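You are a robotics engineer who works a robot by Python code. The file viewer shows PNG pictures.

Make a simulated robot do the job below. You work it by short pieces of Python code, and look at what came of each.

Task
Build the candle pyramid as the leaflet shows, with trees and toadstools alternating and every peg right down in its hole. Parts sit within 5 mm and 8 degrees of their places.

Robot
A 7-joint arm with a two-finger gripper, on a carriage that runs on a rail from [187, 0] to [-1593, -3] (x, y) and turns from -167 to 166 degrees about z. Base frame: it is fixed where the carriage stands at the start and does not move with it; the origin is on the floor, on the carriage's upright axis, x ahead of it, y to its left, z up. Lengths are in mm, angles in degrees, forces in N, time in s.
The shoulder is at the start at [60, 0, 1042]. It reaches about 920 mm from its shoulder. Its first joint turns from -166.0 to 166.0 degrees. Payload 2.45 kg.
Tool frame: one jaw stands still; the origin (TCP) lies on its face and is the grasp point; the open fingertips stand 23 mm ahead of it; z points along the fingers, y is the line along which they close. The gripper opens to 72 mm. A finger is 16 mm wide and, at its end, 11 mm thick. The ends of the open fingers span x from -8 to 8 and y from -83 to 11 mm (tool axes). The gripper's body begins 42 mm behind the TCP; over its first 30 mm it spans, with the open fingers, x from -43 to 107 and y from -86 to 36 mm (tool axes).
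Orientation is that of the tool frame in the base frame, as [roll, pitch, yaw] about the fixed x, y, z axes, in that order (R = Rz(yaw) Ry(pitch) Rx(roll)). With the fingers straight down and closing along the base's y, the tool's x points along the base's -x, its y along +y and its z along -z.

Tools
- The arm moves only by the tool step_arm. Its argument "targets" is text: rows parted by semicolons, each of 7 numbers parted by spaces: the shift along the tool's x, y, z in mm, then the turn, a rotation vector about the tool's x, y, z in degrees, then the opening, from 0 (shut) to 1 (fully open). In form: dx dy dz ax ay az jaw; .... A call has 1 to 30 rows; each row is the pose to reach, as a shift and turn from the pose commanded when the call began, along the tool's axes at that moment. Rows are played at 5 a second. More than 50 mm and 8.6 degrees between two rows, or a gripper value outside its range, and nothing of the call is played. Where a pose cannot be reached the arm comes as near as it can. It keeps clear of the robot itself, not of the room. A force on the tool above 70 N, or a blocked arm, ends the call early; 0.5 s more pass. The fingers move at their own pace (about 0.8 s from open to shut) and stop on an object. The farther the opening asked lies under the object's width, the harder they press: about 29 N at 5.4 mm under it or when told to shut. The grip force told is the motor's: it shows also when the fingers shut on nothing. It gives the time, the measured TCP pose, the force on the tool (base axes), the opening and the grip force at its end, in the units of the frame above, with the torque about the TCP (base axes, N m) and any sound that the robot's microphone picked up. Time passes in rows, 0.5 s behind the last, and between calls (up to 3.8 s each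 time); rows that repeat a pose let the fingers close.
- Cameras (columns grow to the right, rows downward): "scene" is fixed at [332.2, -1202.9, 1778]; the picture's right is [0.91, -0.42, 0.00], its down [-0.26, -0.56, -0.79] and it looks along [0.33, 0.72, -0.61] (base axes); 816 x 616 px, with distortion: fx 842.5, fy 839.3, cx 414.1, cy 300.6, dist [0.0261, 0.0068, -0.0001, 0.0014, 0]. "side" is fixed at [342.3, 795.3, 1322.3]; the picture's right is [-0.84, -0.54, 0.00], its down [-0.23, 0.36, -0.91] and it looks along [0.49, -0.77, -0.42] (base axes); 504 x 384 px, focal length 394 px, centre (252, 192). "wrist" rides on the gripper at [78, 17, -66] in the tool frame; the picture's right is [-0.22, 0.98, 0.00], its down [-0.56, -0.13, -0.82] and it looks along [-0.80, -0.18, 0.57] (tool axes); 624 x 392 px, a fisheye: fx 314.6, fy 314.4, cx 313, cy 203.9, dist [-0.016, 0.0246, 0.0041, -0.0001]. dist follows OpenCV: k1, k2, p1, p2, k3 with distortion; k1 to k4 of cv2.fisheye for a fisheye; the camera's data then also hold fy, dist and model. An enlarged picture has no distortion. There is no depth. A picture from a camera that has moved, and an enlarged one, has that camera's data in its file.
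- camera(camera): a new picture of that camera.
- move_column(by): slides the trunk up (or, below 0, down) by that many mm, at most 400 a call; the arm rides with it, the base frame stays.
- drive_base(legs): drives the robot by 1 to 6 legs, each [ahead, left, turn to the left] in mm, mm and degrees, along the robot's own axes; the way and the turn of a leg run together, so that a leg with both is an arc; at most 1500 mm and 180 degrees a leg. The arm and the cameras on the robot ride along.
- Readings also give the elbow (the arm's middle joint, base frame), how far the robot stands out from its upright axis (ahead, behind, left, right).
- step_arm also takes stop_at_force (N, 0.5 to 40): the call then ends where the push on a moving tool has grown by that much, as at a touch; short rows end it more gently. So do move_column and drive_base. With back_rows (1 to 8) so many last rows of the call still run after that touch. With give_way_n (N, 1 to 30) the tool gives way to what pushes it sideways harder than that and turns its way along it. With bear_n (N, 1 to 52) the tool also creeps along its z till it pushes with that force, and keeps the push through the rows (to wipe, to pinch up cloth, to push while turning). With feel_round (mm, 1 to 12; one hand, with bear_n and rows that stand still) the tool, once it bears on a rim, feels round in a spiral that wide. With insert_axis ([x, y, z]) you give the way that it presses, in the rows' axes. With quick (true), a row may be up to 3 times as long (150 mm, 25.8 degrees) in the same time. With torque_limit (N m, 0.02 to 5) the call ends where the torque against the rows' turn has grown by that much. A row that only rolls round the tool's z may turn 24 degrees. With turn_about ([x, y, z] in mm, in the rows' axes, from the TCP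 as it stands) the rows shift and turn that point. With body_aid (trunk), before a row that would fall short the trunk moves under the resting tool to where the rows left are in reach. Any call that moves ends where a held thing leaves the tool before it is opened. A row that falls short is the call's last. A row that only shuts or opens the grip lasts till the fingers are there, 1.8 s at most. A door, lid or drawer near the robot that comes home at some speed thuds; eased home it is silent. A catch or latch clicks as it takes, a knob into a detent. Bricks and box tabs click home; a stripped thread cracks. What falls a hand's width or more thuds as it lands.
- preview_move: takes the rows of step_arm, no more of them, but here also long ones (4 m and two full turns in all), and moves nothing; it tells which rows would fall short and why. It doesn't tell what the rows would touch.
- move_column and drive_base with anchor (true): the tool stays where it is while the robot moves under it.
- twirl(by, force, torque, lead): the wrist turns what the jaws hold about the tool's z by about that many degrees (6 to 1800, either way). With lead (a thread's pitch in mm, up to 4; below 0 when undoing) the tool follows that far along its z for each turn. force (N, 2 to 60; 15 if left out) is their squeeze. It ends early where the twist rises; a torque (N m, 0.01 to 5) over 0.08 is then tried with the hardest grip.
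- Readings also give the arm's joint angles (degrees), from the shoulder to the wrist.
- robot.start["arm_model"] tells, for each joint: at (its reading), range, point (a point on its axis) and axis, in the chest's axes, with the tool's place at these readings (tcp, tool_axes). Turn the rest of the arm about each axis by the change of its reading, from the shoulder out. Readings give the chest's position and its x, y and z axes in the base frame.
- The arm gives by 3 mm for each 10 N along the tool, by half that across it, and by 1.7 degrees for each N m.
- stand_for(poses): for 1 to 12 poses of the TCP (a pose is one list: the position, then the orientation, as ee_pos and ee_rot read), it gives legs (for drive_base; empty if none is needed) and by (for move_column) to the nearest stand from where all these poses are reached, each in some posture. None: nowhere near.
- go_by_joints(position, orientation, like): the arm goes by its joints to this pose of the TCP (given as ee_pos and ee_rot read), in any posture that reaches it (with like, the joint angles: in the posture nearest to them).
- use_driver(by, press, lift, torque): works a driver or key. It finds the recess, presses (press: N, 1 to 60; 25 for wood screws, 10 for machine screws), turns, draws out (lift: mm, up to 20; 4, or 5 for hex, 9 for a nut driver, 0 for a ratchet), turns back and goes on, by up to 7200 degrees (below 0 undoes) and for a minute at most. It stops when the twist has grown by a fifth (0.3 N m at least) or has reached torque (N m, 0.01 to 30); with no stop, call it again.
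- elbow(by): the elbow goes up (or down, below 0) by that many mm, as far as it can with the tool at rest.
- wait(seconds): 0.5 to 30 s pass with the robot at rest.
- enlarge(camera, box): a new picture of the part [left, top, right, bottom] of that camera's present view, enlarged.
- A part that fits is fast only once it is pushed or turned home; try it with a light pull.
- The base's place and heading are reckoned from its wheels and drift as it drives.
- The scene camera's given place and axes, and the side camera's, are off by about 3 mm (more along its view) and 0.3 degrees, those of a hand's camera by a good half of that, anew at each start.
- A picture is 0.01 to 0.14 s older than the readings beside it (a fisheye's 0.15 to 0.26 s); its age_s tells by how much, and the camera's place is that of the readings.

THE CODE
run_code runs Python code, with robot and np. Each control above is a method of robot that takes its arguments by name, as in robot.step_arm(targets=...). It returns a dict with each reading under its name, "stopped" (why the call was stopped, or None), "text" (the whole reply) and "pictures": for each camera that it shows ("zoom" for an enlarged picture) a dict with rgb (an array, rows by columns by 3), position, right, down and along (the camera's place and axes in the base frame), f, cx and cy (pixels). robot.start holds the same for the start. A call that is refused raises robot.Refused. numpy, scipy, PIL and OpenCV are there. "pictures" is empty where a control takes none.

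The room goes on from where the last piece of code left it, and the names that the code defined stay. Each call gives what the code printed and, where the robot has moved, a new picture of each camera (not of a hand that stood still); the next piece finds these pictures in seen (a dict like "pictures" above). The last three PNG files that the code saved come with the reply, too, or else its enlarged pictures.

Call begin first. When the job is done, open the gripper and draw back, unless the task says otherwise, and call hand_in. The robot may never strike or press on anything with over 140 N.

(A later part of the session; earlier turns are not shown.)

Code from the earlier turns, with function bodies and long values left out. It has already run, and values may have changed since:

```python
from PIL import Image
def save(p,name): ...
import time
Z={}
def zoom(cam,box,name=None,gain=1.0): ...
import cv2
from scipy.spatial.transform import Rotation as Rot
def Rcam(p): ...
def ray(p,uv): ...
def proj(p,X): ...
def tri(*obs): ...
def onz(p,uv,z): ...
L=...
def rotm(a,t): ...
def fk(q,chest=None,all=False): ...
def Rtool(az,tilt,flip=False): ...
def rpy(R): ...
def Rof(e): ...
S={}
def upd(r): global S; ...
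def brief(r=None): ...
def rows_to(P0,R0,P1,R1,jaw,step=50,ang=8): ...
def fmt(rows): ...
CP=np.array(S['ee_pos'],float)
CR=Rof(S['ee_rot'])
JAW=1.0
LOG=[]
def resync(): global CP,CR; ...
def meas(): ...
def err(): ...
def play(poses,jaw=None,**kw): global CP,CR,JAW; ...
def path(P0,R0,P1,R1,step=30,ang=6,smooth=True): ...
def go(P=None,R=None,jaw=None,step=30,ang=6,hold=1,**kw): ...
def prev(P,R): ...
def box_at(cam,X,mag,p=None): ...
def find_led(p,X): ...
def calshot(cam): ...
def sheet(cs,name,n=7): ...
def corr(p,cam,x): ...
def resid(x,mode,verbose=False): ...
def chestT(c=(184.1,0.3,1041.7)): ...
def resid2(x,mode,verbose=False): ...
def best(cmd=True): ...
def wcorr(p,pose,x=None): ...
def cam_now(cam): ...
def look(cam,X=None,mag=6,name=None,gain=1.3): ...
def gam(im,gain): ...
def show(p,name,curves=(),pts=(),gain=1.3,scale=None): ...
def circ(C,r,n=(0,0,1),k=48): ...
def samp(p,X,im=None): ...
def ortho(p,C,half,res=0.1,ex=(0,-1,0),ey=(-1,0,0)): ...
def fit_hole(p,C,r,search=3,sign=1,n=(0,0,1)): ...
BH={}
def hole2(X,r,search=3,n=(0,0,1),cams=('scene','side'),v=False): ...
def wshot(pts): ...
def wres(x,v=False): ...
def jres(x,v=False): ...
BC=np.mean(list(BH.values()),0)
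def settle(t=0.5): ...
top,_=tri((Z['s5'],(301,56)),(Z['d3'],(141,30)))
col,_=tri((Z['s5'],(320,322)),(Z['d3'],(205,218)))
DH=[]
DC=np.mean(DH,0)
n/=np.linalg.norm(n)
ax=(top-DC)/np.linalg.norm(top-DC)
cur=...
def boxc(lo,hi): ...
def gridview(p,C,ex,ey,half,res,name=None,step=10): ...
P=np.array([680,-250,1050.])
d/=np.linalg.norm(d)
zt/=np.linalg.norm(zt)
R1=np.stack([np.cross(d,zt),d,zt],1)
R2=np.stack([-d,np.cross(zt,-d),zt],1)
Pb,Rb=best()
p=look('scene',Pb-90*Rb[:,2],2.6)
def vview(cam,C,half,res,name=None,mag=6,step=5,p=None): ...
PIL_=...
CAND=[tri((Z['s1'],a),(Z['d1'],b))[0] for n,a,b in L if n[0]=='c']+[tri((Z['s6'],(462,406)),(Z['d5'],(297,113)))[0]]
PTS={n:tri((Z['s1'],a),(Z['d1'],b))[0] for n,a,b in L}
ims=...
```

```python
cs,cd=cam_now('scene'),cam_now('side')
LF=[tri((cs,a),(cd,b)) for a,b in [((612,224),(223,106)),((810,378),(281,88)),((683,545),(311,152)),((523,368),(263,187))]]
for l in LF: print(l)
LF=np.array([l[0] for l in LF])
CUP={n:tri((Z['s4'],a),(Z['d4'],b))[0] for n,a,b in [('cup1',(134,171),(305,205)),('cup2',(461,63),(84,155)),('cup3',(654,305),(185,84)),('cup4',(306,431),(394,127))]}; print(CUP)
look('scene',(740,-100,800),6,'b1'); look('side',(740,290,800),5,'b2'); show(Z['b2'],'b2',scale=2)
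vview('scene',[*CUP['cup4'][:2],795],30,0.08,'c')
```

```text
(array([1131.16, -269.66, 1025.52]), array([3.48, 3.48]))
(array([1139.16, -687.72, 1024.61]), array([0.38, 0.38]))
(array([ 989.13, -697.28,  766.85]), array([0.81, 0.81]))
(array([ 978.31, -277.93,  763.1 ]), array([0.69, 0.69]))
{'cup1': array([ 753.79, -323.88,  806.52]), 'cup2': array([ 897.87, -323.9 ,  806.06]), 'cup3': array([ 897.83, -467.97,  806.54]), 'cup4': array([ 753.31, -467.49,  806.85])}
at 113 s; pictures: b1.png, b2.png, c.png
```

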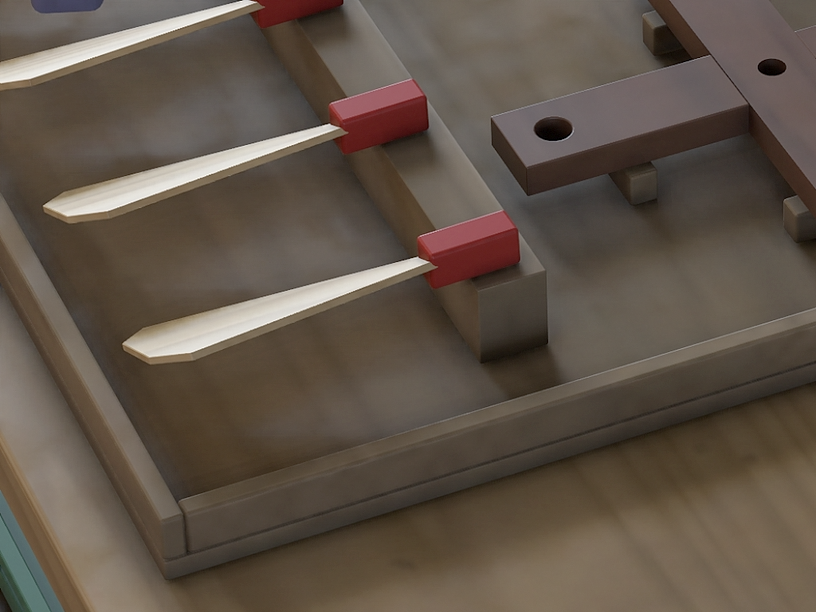

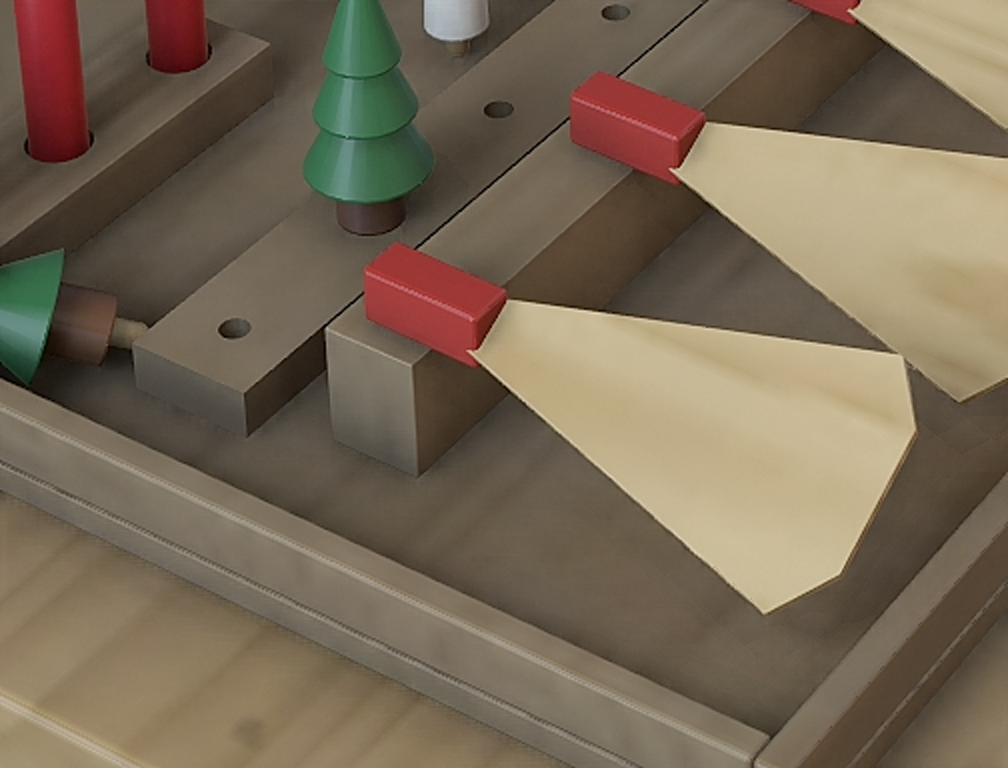

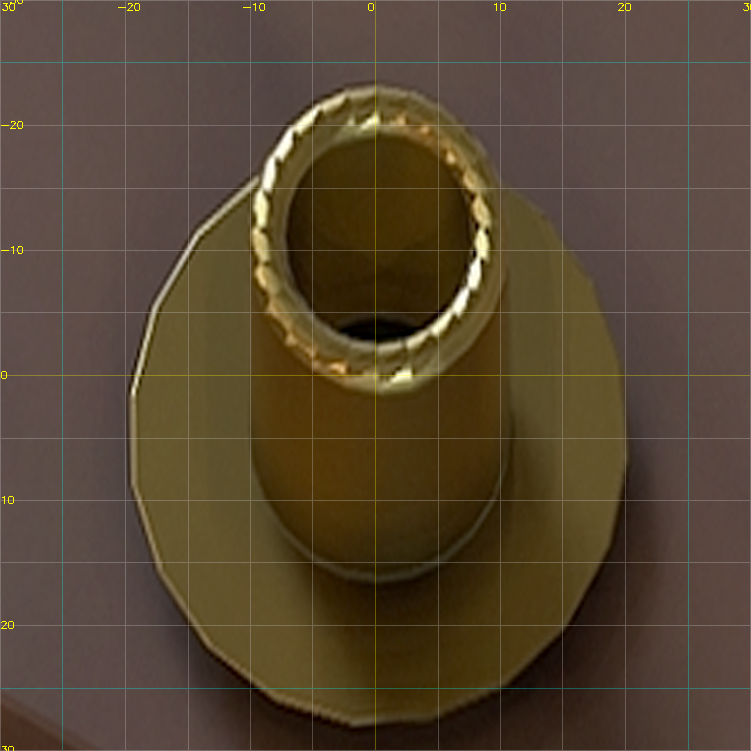

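```python
def sbox(lo,hi,d=3):
    g=[np.linspace(a,b,max(2,int(np.ceil((b-a)/d))+1)) for a,b in zip(lo,hi)]
    X=np.stack(np.meshgrid(*g,indexing='ij'),-1).reshape(-1,3)
    return X[((np.abs(X-lo)<1e-6)|(np.abs(X-hi)<1e-6)).any(1)]
def scyl(A,B,r,d=4):
    A=np.array(A,float);B=np.array(B,float); n=B-A; Ln=np.linalg.norm(n); k=int(2*np.pi*r/d)+1
    return np.vstack([circ(A+n*t,r,n,k) for t in np.linspace(0,1,int(Ln/d)+2)]+[circ(E,rr,n,k) for E in (A,B) for rr in np.arange(d,r,d)])
HB={'body':np.vstack([sbox((-22,-78,-77),(22,28,-42),4),sbox((-43,-36,-83),(-22,6,-50),4)]),
    'ring':np.vstack([scyl((0,0,-97),(0,0,-82),35),scyl((0,0,-116),(0,0,-97),32),scyl((0,0,-150),(0,0,-116),42,5)]),
    'cam':np.vstack([sbox((75,2,-92),(107,37,-57),4),scyl((33,8,-88),(80,17,-75),8)])}
def fing(w): return {'fix':np.vstack([sbox((-8.5,0,12),(8.5,11.5,23),2),sbox((-9,0,-42),(9,13.5,12),2.5)]),'mov':np.vstack([sbox((-8.5,-w-11.5,12),(8.5,-w,23),2),sbox((-9,-w-14,-54),(9,-w,12),2.5)])}
_u=np.random.RandomState(0).randn(900,3); _u/=np.linalg.norm(_u,axis=1)[:,None]
SH=np.array([244.1,0.3,1042.])
def elbow_of(W,sh):
    d=np.linalg.norm(W-sh); u=(W-sh)/d; a=(407.7**2-326.4**2+d*d)/(2*d); h=np.sqrt(max(407.7**2-a*a,0)); up=np.array([0,0,1.])-u[2]*u; up/=np.linalg.norm(up)
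    return sh+a*u+h*up,d
def handpts(P,R,w,sh=None):
    sh=SH if sh is None else sh
    out={k:P+v@R.T for k,v in {**HB,**fing(w)}.items()}
    W=P-181.6*R[:,2]; E,d=elbow_of(W,sh)
    out['arm']=np.vstack([W+54*_u,scyl(W,E,46,7)]); return out,d
def Cyl(A,B,r): return ('c',np.array(A,float),np.array(B,float),r)
def VC(xy,z0,z1,r): return Cyl((xy[0],xy[1],z0),(xy[0],xy[1],z1),r)
def Box(C,h,R=np.eye(3)): return ('b',np.array(C,float),np.array(h,float),R)
def AB(lo,hi): return Box((np.array(lo)+hi)/2,(np.array(hi)-lo)/2)
def Rz(a): return rotm([0,0,1],np.radians(a))
def sdf(o,X):
    if o[0]=='c':
        n=o[2]-o[1]; Ln=np.linalg.norm(n); n=n/Ln; v=X-(o[1]+o[2])/2; t=v@n; q=np.stack([np.sqrt(np.maximum((v*v).sum(1)-t*t,0))-o[3],np.abs(t)-Ln/2],1)
    else: q=np.abs((X-o[1])@o[3])-o[2]
    return np.linalg.norm(np.maximum(q,0),axis=1)+np.minimum(q.max(1),0)
def clear(P,R,w,obs,skip=(),sh=None,top=3):
    H,d=handpts(np.array(P,float),R,w,sh); res=[]
    for k,X in H.items():
        c=X.mean(0); rad=np.linalg.norm(X-c,axis=1).max()
        for n,os in obs.items():
            if n in skip and k in('fix','mov'): continue
            for o in os:
                if sdf(o,c[None])[0]-rad>30: continue
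                res.append((round(float(sdf(o,X).min()),1),k,n))
    res.sort(); return round(d),res[:top]
def pillar(xy,z): return [VC(xy,z,z+16,11),VC(xy,z,z+136,7.5),VC(xy,z+120,z+136,11),VC(xy,z,z+150,5)]
def candle(xy,z): return [VC(xy,z,z+60,7),VC(xy,z,z+77,3)]
def tree(xy,z): return [VC(xy,z,z+14,8),VC(xy,z+14,z+22,15),VC(xy,z+14,z+37,12),VC(xy,z+14,z+52,9),VC(xy,z+14,z+64,5.5)]
def toad(xy,z): return [VC(xy,z,z+21,8),VC(xy,z+21,z+31,15),VC(xy,z+21,z+38,11)]
e1=(LF[1]+LF[2]-LF[0]-LF[3])/2; e2=(LF[0]+LF[1]-LF[2]-LF[3])/2; l1,l2=np.linalg.norm(e1),np.linalg.norm(e2); e1/=l1; e2-=e1*(e1@e2); e2/=np.linalg.norm(e2)
FIX={'table':[AB((600,-950,700),(1200,380,763))],'leaflet':[Box(LF.mean(0),(l1/2+4,l2/2+4,4),np.stack([e1,e2,np.cross(e1,e2)],1))]}
def pol(C,r,a): return np.array([C[0]+r*np.cos(np.radians(a)),C[1]+r*np.sin(np.radians(a))])
def pyramid(C,rot,stage=9):
    o={'base':[VC(C,763,788.3,128)],'cups':[VC(pol(C,102,rot+45+90*i),788,806.5,10.3) for i in range(4)]}
    if stage>=2: o['spindle']=[VC(C,793,812,51),VC(C,812,856,7),VC(C,812,1000,4)]
    if stage>=3: o['figs']=[VC(C,812,876,49)]
    if stage>=4:
        for i in range(4): o['pil%d'%i]=pillar(pol(C,78,rot+90*i),788.2)
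    if stage>=5: o['cross']=[Box((C[0],C[1],931),(93,14,7),Rz(rot+90*i)) for i in range(2)]
    return o
import itertools
def search_candle(C,rot,i,sh,tl_list=(0,5,10,15,20,25,30),dmax=722):
    obs={**FIX,**pyramid(C,rot,5)}; X=np.r_[pol(C,102,rot+45+90*i),838]; res=[]
    for tl in tl_list:
        for az in range(-180,180,15):
            for flip in (False,True):
                if tl==0 and flip: continue
                R=Rtool(az,tl,flip); P=X+7*R[:,1]-14*R[:,2]
                if np.linalg.norm(P-181.6*R[:,2]-sh)>dmax: continue
                d,c=clear(P,R,20,obs,sh=sh,top=1); res.append((c[0][0] if c else 30,tl,az,flip,d,c))
    res.sort(key=lambda r:-r[0]); return res[:3]
t=time.time()
shT=np.array([184.1+60*np.cos(np.radians(32)),-60*np.sin(np.radians(32)),1070])
u=np.array([np.cos(np.radians(148)),np.sin(np.radians(148))])
for s,rot in [(0,0),(44,0),(44,-25)]:
    print(s,rot)
    for r_ in search_candle(BC[:2]+s*u,rot,3,shT): print('   ',r_)
print(time.time()-t)
```

```text
0 0
    (-6.7, 25, -60, True, 719, [(-6.7, 'ring', 'cross')])
    (-6.9, 30, -30, True, 699, [(-6.9, 'ring', 'cross')])
    (-7.0, 25, -30, True, 713, [(-7.0, 'ring', 'cross')])
44 0
    (-2.1, 10, -45, True, 716, [(-2.1, 'body', 'cross')])
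    (-2.1, 15, -60, True, 703, [(-2.1, 'arm', 'spindle')])
    (-2.7, 10, -75, True, 721, [(-2.7, 'body', 'cross')])
44 -25
    (10.8, 5, 30, False, 720, [(10.8, 'cam', 'cross')])
    (7.5, 15, 45, False, 721, [(7.5, 'ring', 'cross')])
    (7.2, 10, 30, False, 714, [(7.2, 'ring', 'cross')])
9.51854157447815
at 113 s; pictures: none, as the robot has not moved
```

```python
def gp(X,R,r,ahead=14,gap=0.3): return np.array(X,float)+(r+gap)*R[:,1]-ahead*R[:,2]
def jaw(mm,n=2):
    j=float(np.clip(mm/72.,0,1)); return play([(CP,CR,j)]*n)
BC0=BC.copy()
R=Rtool(-30,0); X=np.r_[pol(BC,102,225),800]; P=gp(X,R,10.3,14)
print(P,clear(P,R,36,{**FIX,**pyramid(BC,0,1)}))
go(P+[0,0,60],R,jaw=36/72); go(P+[0,0,25]+1.5*R[:,1]); go(P+1.5*R[:,1],stop_at_force=8,step=10); settle(); brief(); print(best()[0]-CP)
p=look('wrist',X,3,'a')
```

```text
[ 758.65 -458.99  814.  ] (691, [(0.3, 'fix', 'cups'), (2.7, 'fix', 'base'), (2.7, 'mov', 'base')])
t 120.2 pos [ 759.1 -458.3  814.3] rot [179.9  -0.1 150.3] F [0.  0.6 0.3] M [-0.01 -0.03  0.01] w 36.0 g 0.0 stop None
[ 0.18 -0.46  0.21]
at 120 s; pictures: scene, wrist, side, a.png
```

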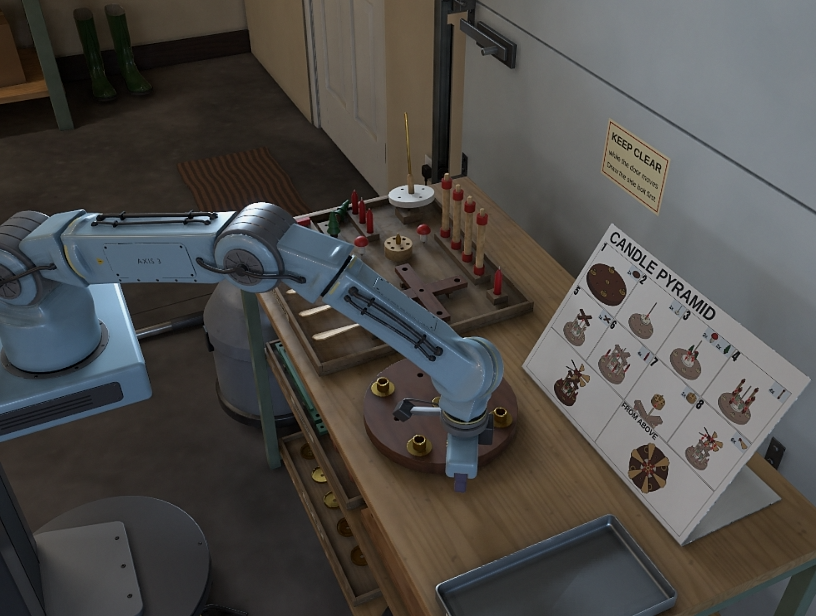

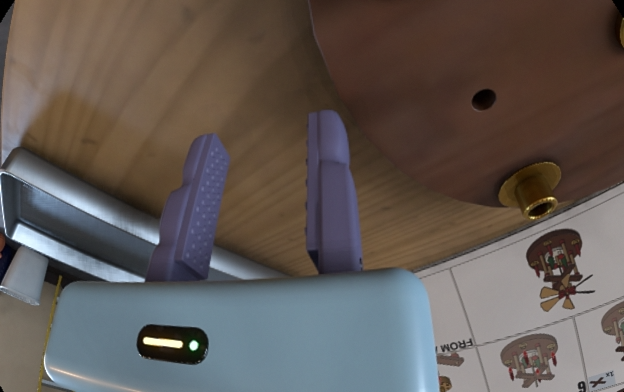

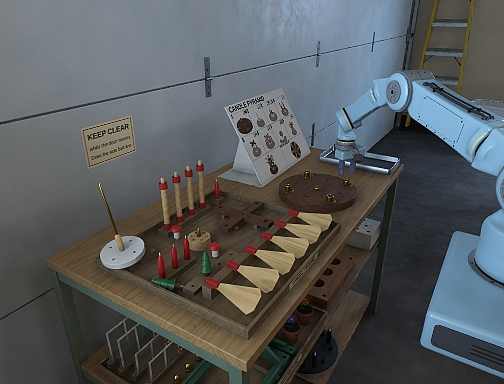

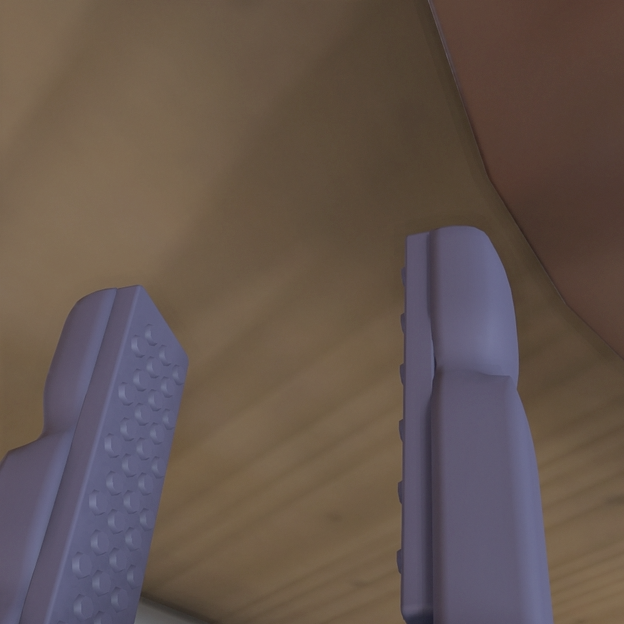

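```python
for l in LOG[-4:]: print(l[0],l[2],l[5],l[6])
print(S['text'])
TXT=[]
def upd(r):
    global S
    S=r
    keys=('time:','ee_pos','ee_rot','wrist_force','moment','gripper_width','grip_force','joint angles','elbow','joints allow','trunk travel','robot x','stands out','chest ')
    ex=[l for l in r['text'].split('\n') if l.strip() and not l.startswith(keys)]
    TXT.append(r['text'])
    if ex: print('  >>',' | '.join(ex))
    return r
go(CP+[0,0,120]); go((620,-300,1100),Rtool(-30,0)); settle()
look('scene',(790,-335,788),4,'a'); look('side',(790,-335,788),5,'b'); look('scene',(900,130,800),2.5,'c')
```

```text
[ 620. -200. 1100.] [619.2, -201.0, 1099.9] [0.1, -0.5, -0.3] None
[ 758.65 -458.99  874.  ] [757.4, -459.7, 873.7] [-0.3, 1.0, -0.9] None
[ 759.4  -457.69  839.  ] [758.5, -457.7, 838.4] [0.4, 0.0, -0.2] None
[ 759.4  -457.69  814.  ] [759.2, -458.4, 814.6] [0.6, 0.3, 0.2] None
time: 120.2
ee_pos: [759.1, -458.3, 814.3]
ee_rot: [179.9, -0.1, 150.3]
wrist_force: [0.0, 0.6, 0.3]
mean force: [0.05, 0.18, 0.13]
moment: [-0.01, -0.03, 0.01]
gripper_width: 36.0
grip_force: 0.0
joint angles: [41.2, 71.0, -1.0, 51.6, -17.3, 67.6, -30.9]
elbow: [539.7, -262.6, 1137.1]
trunk travel left (down, up): [-525.0, 65.0]
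robot x, y, heading: [184.8, 2.2, 0.0]
stands out: [639.0, 1987.0, 223.0, 537.0]
chest position: [184.5, -1.1, 1042.3]
chest axes: [[1.0, 0.0, 0.0], [0.0, 1.0, 0.0], [0.0, 0.0, 1.0]]
  >> mean force: [0.02, 0.19, -0.18]
at 125 s; pictures: scene, wrist, side, a.png, b.png, c.png
```

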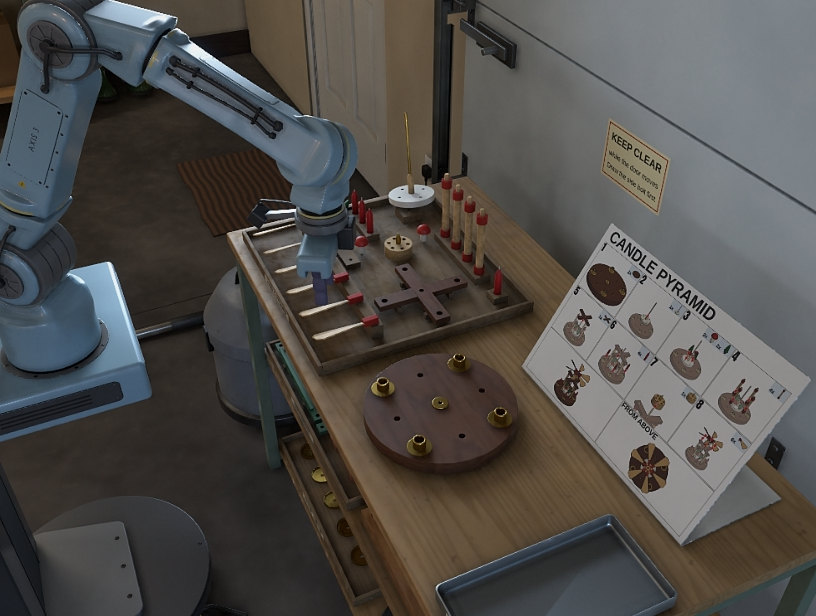

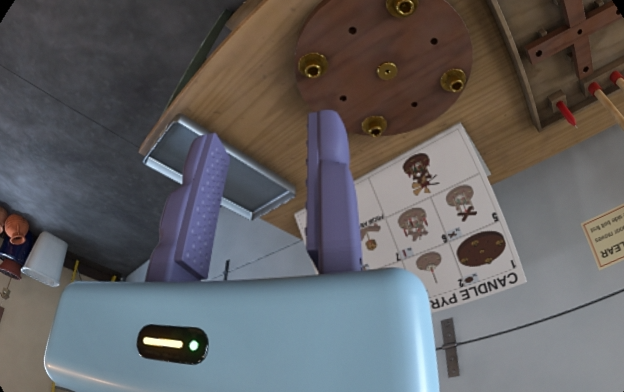

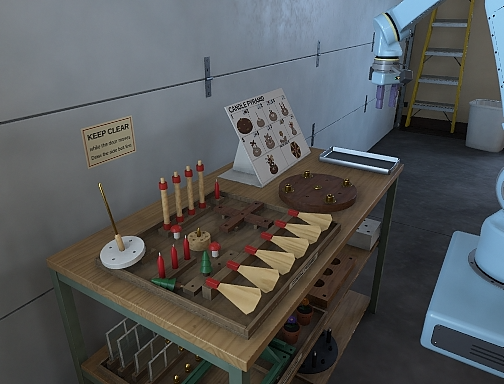

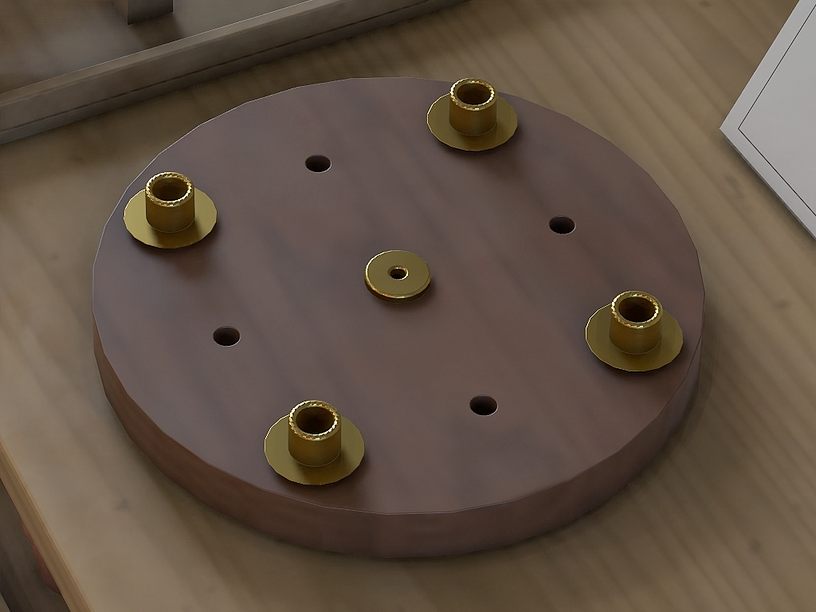

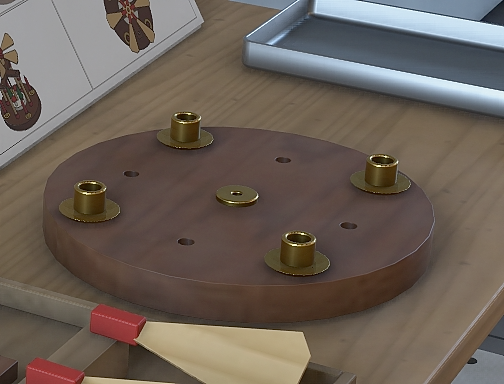

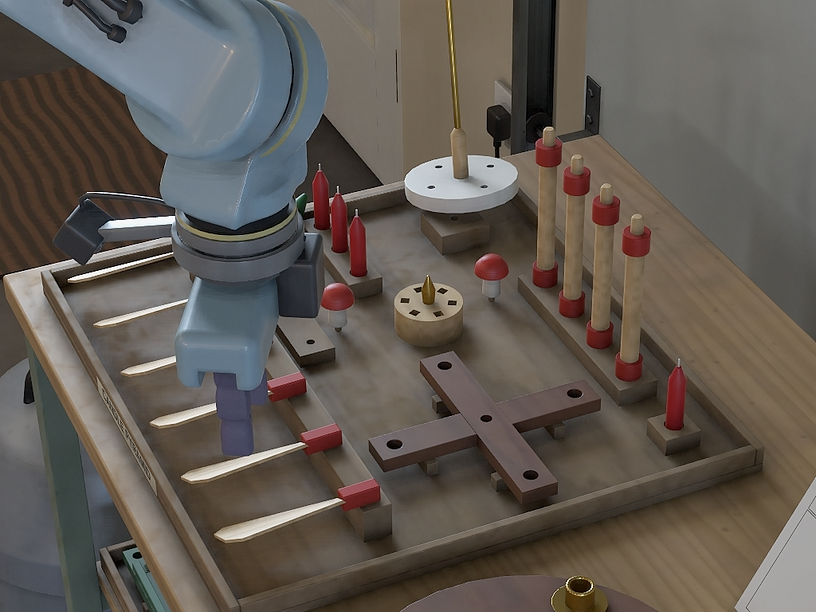

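```python
_keys=('time:','ee_pos','ee_rot','wrist_force','moment','gripper_width','grip_force','joint angles','elbow','joints allow','trunk travel','robot x','stands out','chest ','mean force')
def upd(r):
    global S
    S=r
    ex=[l for l in r['text'].split('\n') if l.strip() and not l.startswith(_keys)]
    TXT.append(r['text'])
    if ex: print('  >>',' | '.join(ex))
    return r
for n,a,b in [('hA',(317,163),(186,241)),('hB',(562,225),(131,174)),('hC',(227,336),(348,226)),('hD',(483,405),(283,160))]:
    X,_=tri((Z['a'],a),(Z['b'],b)); BH[n]=hole2(X,5.25,v=True)
BC=np.mean(list(BH.values()),0); d1=BH['hB']-BH['hC']; d2=BH['hA']-BH['hD']; BROT=(np.degrees(np.arctan2(d1[1],d1[0]))+np.degrees(np.arctan2(d2[1],d2[0]))-90)/2
print(BC,BROT,BC-BC0,np.linalg.norm(BC-BC0))
for sh in [np.array([244.1,0.3,1070]),np.array([184.1+60*np.cos(np.radians(30)),-60*np.sin(np.radians(30)),1100])]:
    for i in (3,0):
        print(sh,i)
        for r_ in search_candle(BC[:2],BROT,i,sh): print('   ',r_)
Image.fromarray(np.zeros((8,8,3),np.uint8)).save('a.png')
```

```text
[ 793.36 -241.35  788.27] [0.04 0.04] [(np.float64(5.3), 1.07), (np.float64(5.1), 0.52)]
[ 871.16 -319.7   788.19] [0.06 0.06] [(np.float64(5.2), 0.99), (np.float64(5.1), 0.41)]
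[ 715.13 -318.99  788.3 ] [0.06 0.06] [(np.float64(5.4), 0.99), (np.float64(5.1), 0.51)]
[ 792.89 -397.3   788.25] [0.04 0.04] [(np.float64(5.2), 1.06), (np.float64(5.1), 0.53)]
[ 793.14 -319.34  788.25] -0.2155316317038114 [-32.34  76.71   0.02] 83.24409022752484
[ 244.1    0.3 1070. ] 3
    (6.8, 5, -90, True, 720, [(6.8, 'body', 'cross')])
    (2.4, 10, 45, False, 722, [(2.4, 'cam', 'cross')])
    (1.0, 5, -75, True, 718, [(1.0, 'body', 'cross')])
[ 244.1    0.3 1070. ] 0
    (20.8, 10, -165, False, 702, [(20.8, 'ring', 'cross')])
    (20.6, 15, -165, False, 715, [(20.6, 'fix', 'cups')])
    (20.6, 15, -150, False, 708, [(20.6, 'fix', 'cups')])
[ 236.06  -30.   1100.  ] 3
    (14.1, 0, 60, False, 722, [(14.1, 'cam', 'cross')])
    (13.2, 0, 75, False, 722, [(13.2, 'body', 'cross')])
    (12.7, 5, 60, False, 722, [(12.7, 'ring', 'cross')])
[ 236.06  -30.   1100.  ] 0
    (20.8, 10, -165, False, 702, [(20.8, 'ring', 'cross')])
    (20.6, 15, -165, False, 716, [(20.6, 'fix', 'cups')])
    (20.6, 15, -150, False, 709, [(20.6, 'fix', 'cups')])
at 125 s; pictures: a.png
```

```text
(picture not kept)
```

```python
BLY=[299-82*i for i in range(6)]
for cam,p,uv in [('scene',Z['b1'],(505,211)),('scene',Z['b1'],(412,80))]: print(onz(p,uv,808))
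TRAY={'trayfloor':[AB((630,-150,760),(1075,345,768))],
 'rim':[AB((630,-150,760),(642,345,787)),AB((1062,-150,760),(1075,345,787)),AB((630,-150,760),(1075,-138,787)),AB((630,333,760),(1075,345,787))],
 'racks':[AB((801,122,768),(832,306,780.3)),AB((876,195,768),(907,322,784)),AB((1015,-35,768),(1048,160,784)),AB((1015,-104,768),(1048,-72,784)),AB((1005,235,768),(1048,282,788)),AB((765,-115,768),(790,315,797))],
 'spin0':[Cyl(DC-12*ax,DC,51),Cyl(DC,DC+46*ax,7),Cyl(DC,DC+186*ax,3)],
 'hub0':[VC(PTS['hubtip'],768,794,29),VC(PTS['hubtip'],768,821,5.5)],
 'cross0':[Box((897.1,-28.4,786),(93,14,6.4)),Box((897.1,-28.4,786),(14,93,6.4))],
 'tree0':tree(PTS['tree'],780.2),'toadA':toad(PTS['toadA_peg'],777),'toadB':toad(PTS['toadB_peg'],777),
 'ltree':[Cyl((832,308,774),PTS['ltree'],15)],
 'blades':[AB((640,-125,768),(785,325,825))]}
for i in range(4): TRAY['P%d'%(i+1)]=pillar(PIL_[i],783.4); TRAY['C%d'%(i+1)]=candle(CAND[i],770)
FIX['tin']=[AB((620,-800,760),(900,-590,800))]
PYR=pyramid(BC,BROT,1)
def OBS(): return {**FIX,**TRAY,**PYR}
def chk(P,R,w=None,skip=(),n=8,P0=None,R0=None):
    P0=CP if P0 is None else P0; R0=CR if R0 is None else R0
    w=JAW*72 if w is None else w; rv=Rot.from_matrix(R0.T@R).as_rotvec(); worst=(99,); dm=0
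    n=max(n,int(np.linalg.norm(np.array(P)-P0)/15),int(np.degrees(np.linalg.norm(rv))/6))
    for t in np.linspace(0,1,n+1)[1:]:
        d,c=clear(P0+(np.array(P)-P0)*t,R0@Rot.from_rotvec(rv*t).as_matrix(),w,OBS(),skip,top=1); dm=max(dm,d)
        if c and c[0][0]<worst[0]: worst=c[0]+(round(t,2),)
    return dm,worst
def sgo(P=None,R=None,jaw=None,skip=(),mn=4,**kw):
    P=CP.copy() if P is None else np.array(P,float); R=CR.copy() if R is None else R
    dm,worst=chk(P,R,None if jaw is None else jaw*72,skip)
    if worst[0]<mn or dm>730: raise Exception('path not clear %s %s'%(dm,worst))
    t=prev(P,R)
    if 'every row' not in t: raise Exception(t)
    r=go(P,R,jaw,**kw)
    if r['stopped'] and 'stop_at_force' not in kw: raise Exception('stopped')
    return r
def align(a,b):
    a=np.array(a,float)/np.linalg.norm(a); b=np.array(b,float)/np.linalg.norm(b); c=np.cross(a,b); s=np.linalg.norm(c)
    return np.eye(3) if s<1e-9 else rotm(c/s,np.arctan2(s,a@b))
Rg=align([0,0,1],ax)@Rtool(17,45); Xg=DC+110*ax; Pg=gp(Xg,Rg,3,10)
print(Pg,clear(Pg,Rg,30,OBS(),skip=('spin0',)))
pre=Pg-60*np.array([np.cos(np.radians(17)),np.sin(np.radians(17)),0])+5*Rg[:,1]+[0,0,10]
sgo((800,200,1050),Rtool(17,30),jaw=30/72); sgo(pre,Rg); sgo(Pg+3*Rg[:,1],mn=2,step=15); settle(); brief(); print(best()[0]-CP)
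cur=[np.array([DC+s*ax+3*Rg[:,1]*k for s in (50,186)]) for k in (-1,1)]
p=look('wrist',Xg,3); show(p,'a',cur,[Xg]); p=look('side',Xg,6); show(p,'b',[],[Xg],scale=1.5); p=look('scene',Xg,6); show(p,'c',[],[Xg])
```

```text
[781.2  -79.15 808.  ]
[780.38  -4.78 808.  ]
[1017.67  314.26  920.34] (715, [(9.1, 'body', 'spin0'), (38.6, 'cam', 'C1'), (39.8, 'ring', 'spin0')])
t 134.2 pos [1017.1  316.6  921.3] rot [-168.5   41.5 -155.3] F [-0.3 -0.3  0.4] M [ 0.01  0.01 -0.01] w 29.9 g 0.0 stop None
[ 0.04 -0.59  0.85]
at 134 s; pictures: scene, wrist, side, a.png, b.png, c.png
```

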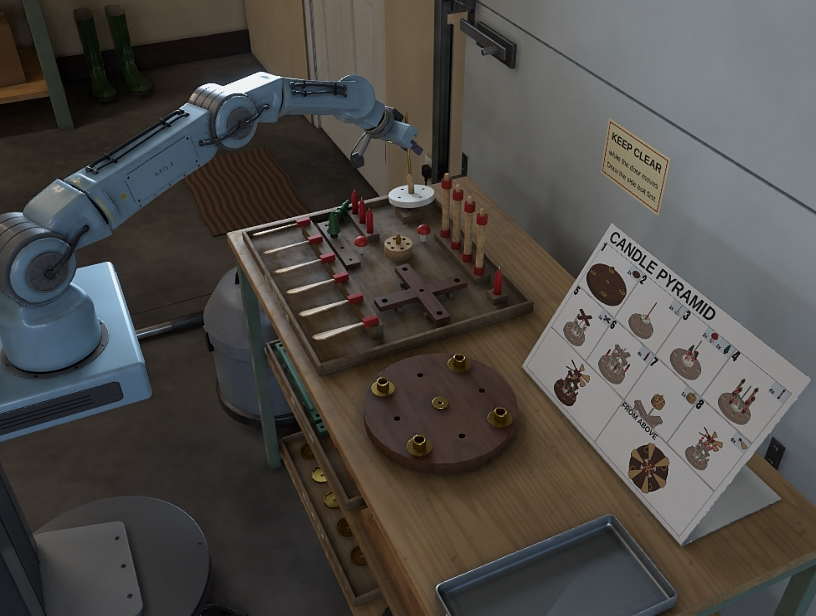

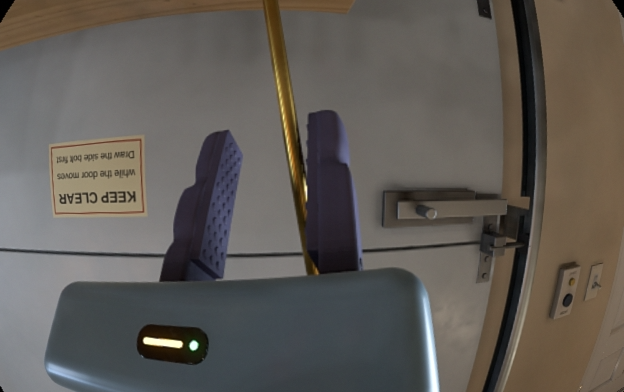

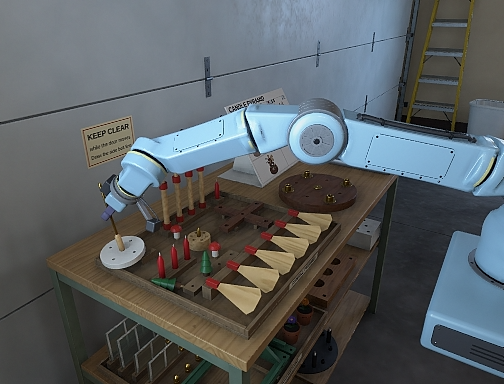

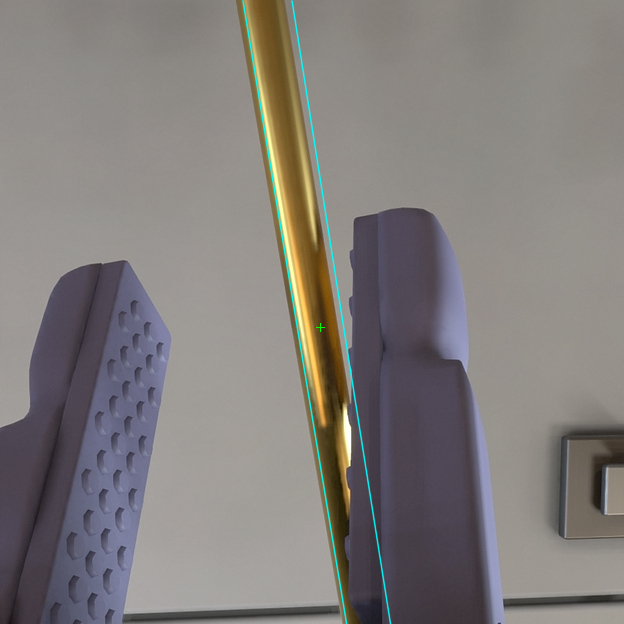

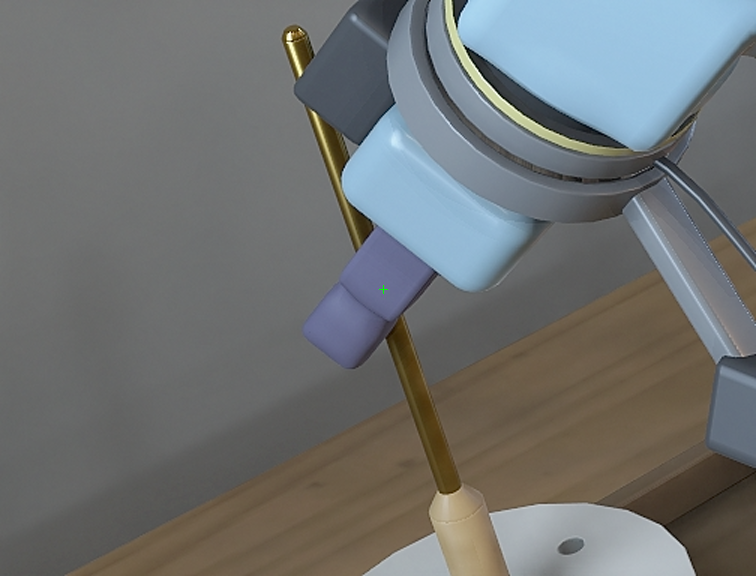

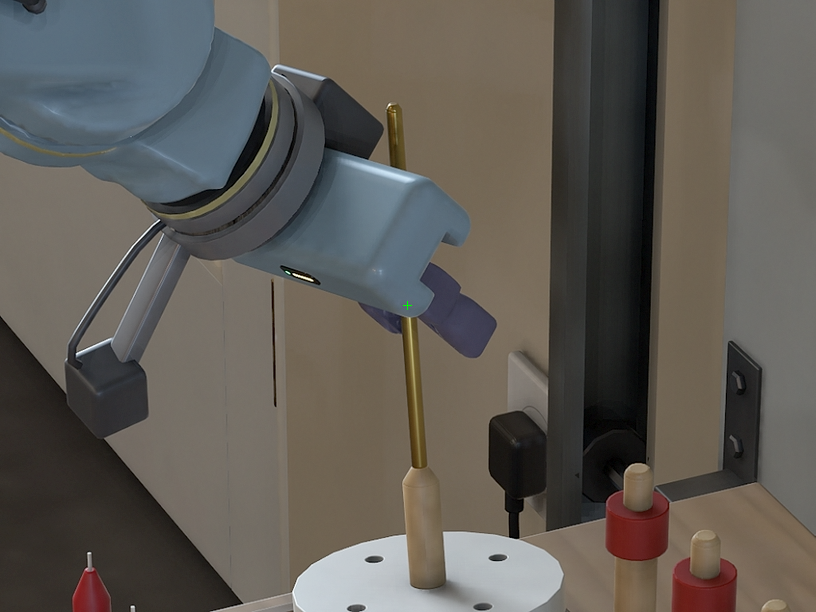

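```python
go(Pg,step=1.5); jaw(9); jaw(0,3); brief()
del TRAY['spin0']
Pgr,Rgr=CP.copy(),CR.copy()
go(CP+[0,0,8],step=3); go(CP+[-25,0,60],step=12); r=settle(); brief(); print(r['mean force'])
def intool(X,pose): return pose[1].T@(np.array(X,float)-pose[0])
def toworld(x,pose=None):
    pose=pose or best(); return pose[0]+pose[1]@np.array(x,float)
sp_h=[intool(d,(Pgr,Rgr)) for d in DH]; sp_top=intool(top,(Pgr,Rgr)); sp_ax=Rgr.T@ax
cur=[circ(toworld(h),3.4,CR@sp_ax) for h in sp_h]
c=toworld(np.mean(sp_h,0))
p=look('scene',c,6); show(p,'a',cur); p=look('side',c,6); show(p,'b',cur,scale=1.5)
```

```text
t 137.5 pos [1015.9  315.   919.7] rot [-168.5   41.5 -155.3] F [ 0.1 -0.2  0.1] M [0.02 0.02 0.  ] w 6.0 g 27.8 stop None
t 141.4 pos [991.8 313.6 989.1] rot [-168.6   41.5 -155.3] F [ 0.   0.4 -0.8] M [0.01 0.04 0.02] w 5.6 g 28.1 stop None
[-0.29, 0.15, -0.85]
at 141 s; pictures: scene, wrist, side, a.png, b.png
```

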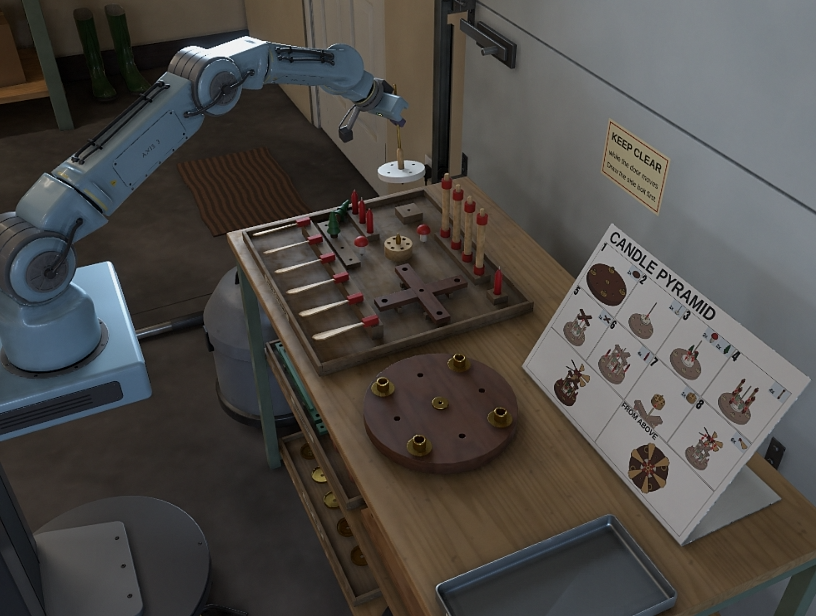

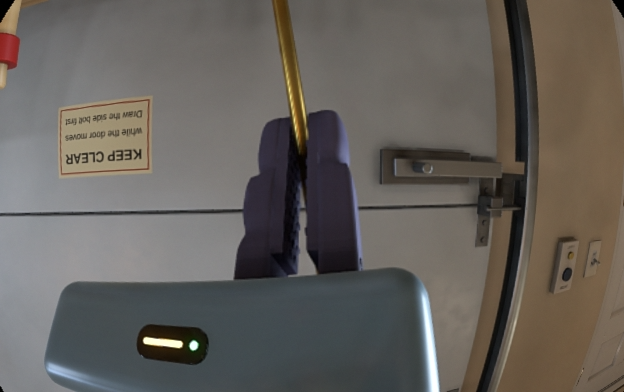

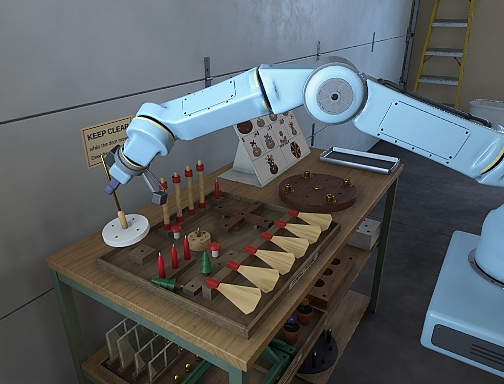

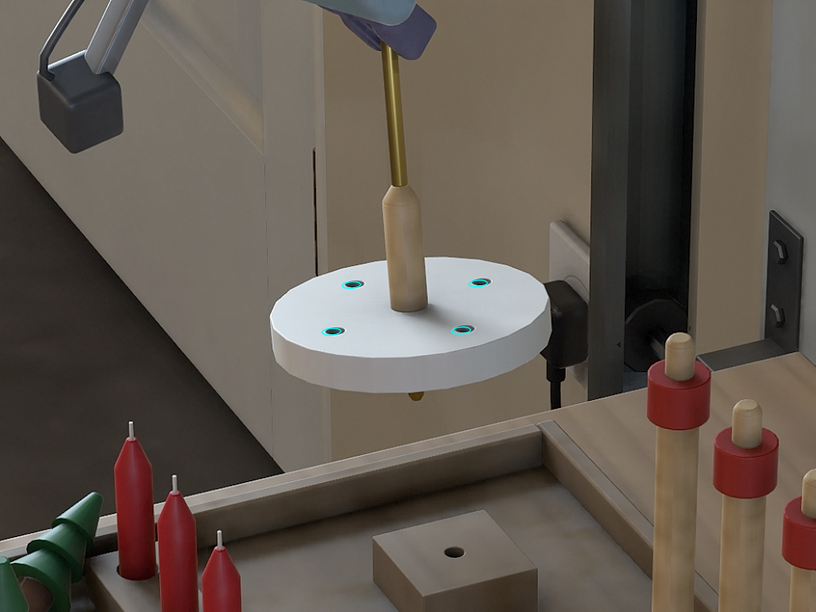

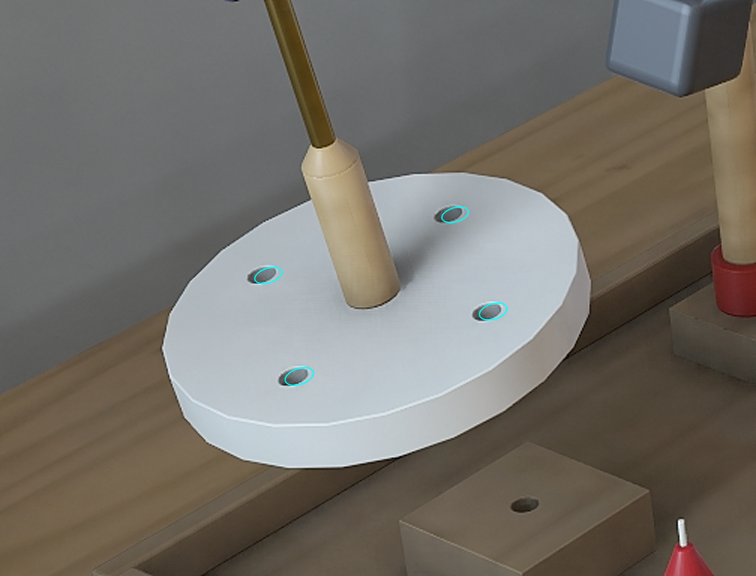

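```python
Rp=Rtool(17,45)
sgo((950,300,1050),step=20); sgo((850,200,1050),Rp,step=25,ang=3)
sp_c=np.mean(sp_h,0)
Pp=np.array([BC[0],BC[1],792+38+25])-Rp@sp_c
sgo([Pp[0],Pp[1],1050],step=30); sgo(Pp,step=20); settle(); brief()
cur=[circ(toworld(h),3.4,CR@sp_ax) for h in sp_h]+[circ(BC+[0,0,4],3.4)]
c=toworld(sp_c)
p=look('scene',c-[0,0,20],6); show(p,'a',cur); p=look('side',c-[0,0,20],6); show(p,'b',cur,scale=2); Z['b']=p
```

```text
t 151.6 pos [ 785.3 -319.4  971.2] rot [-180.    44.9 -163.1] F [ 0.6  0.6 -0.8] M [ 0.02 -0.01  0.02] w 5.6 g 27.8 stop None
at 152 s; pictures: scene, wrist, side, a.png, b.png
```

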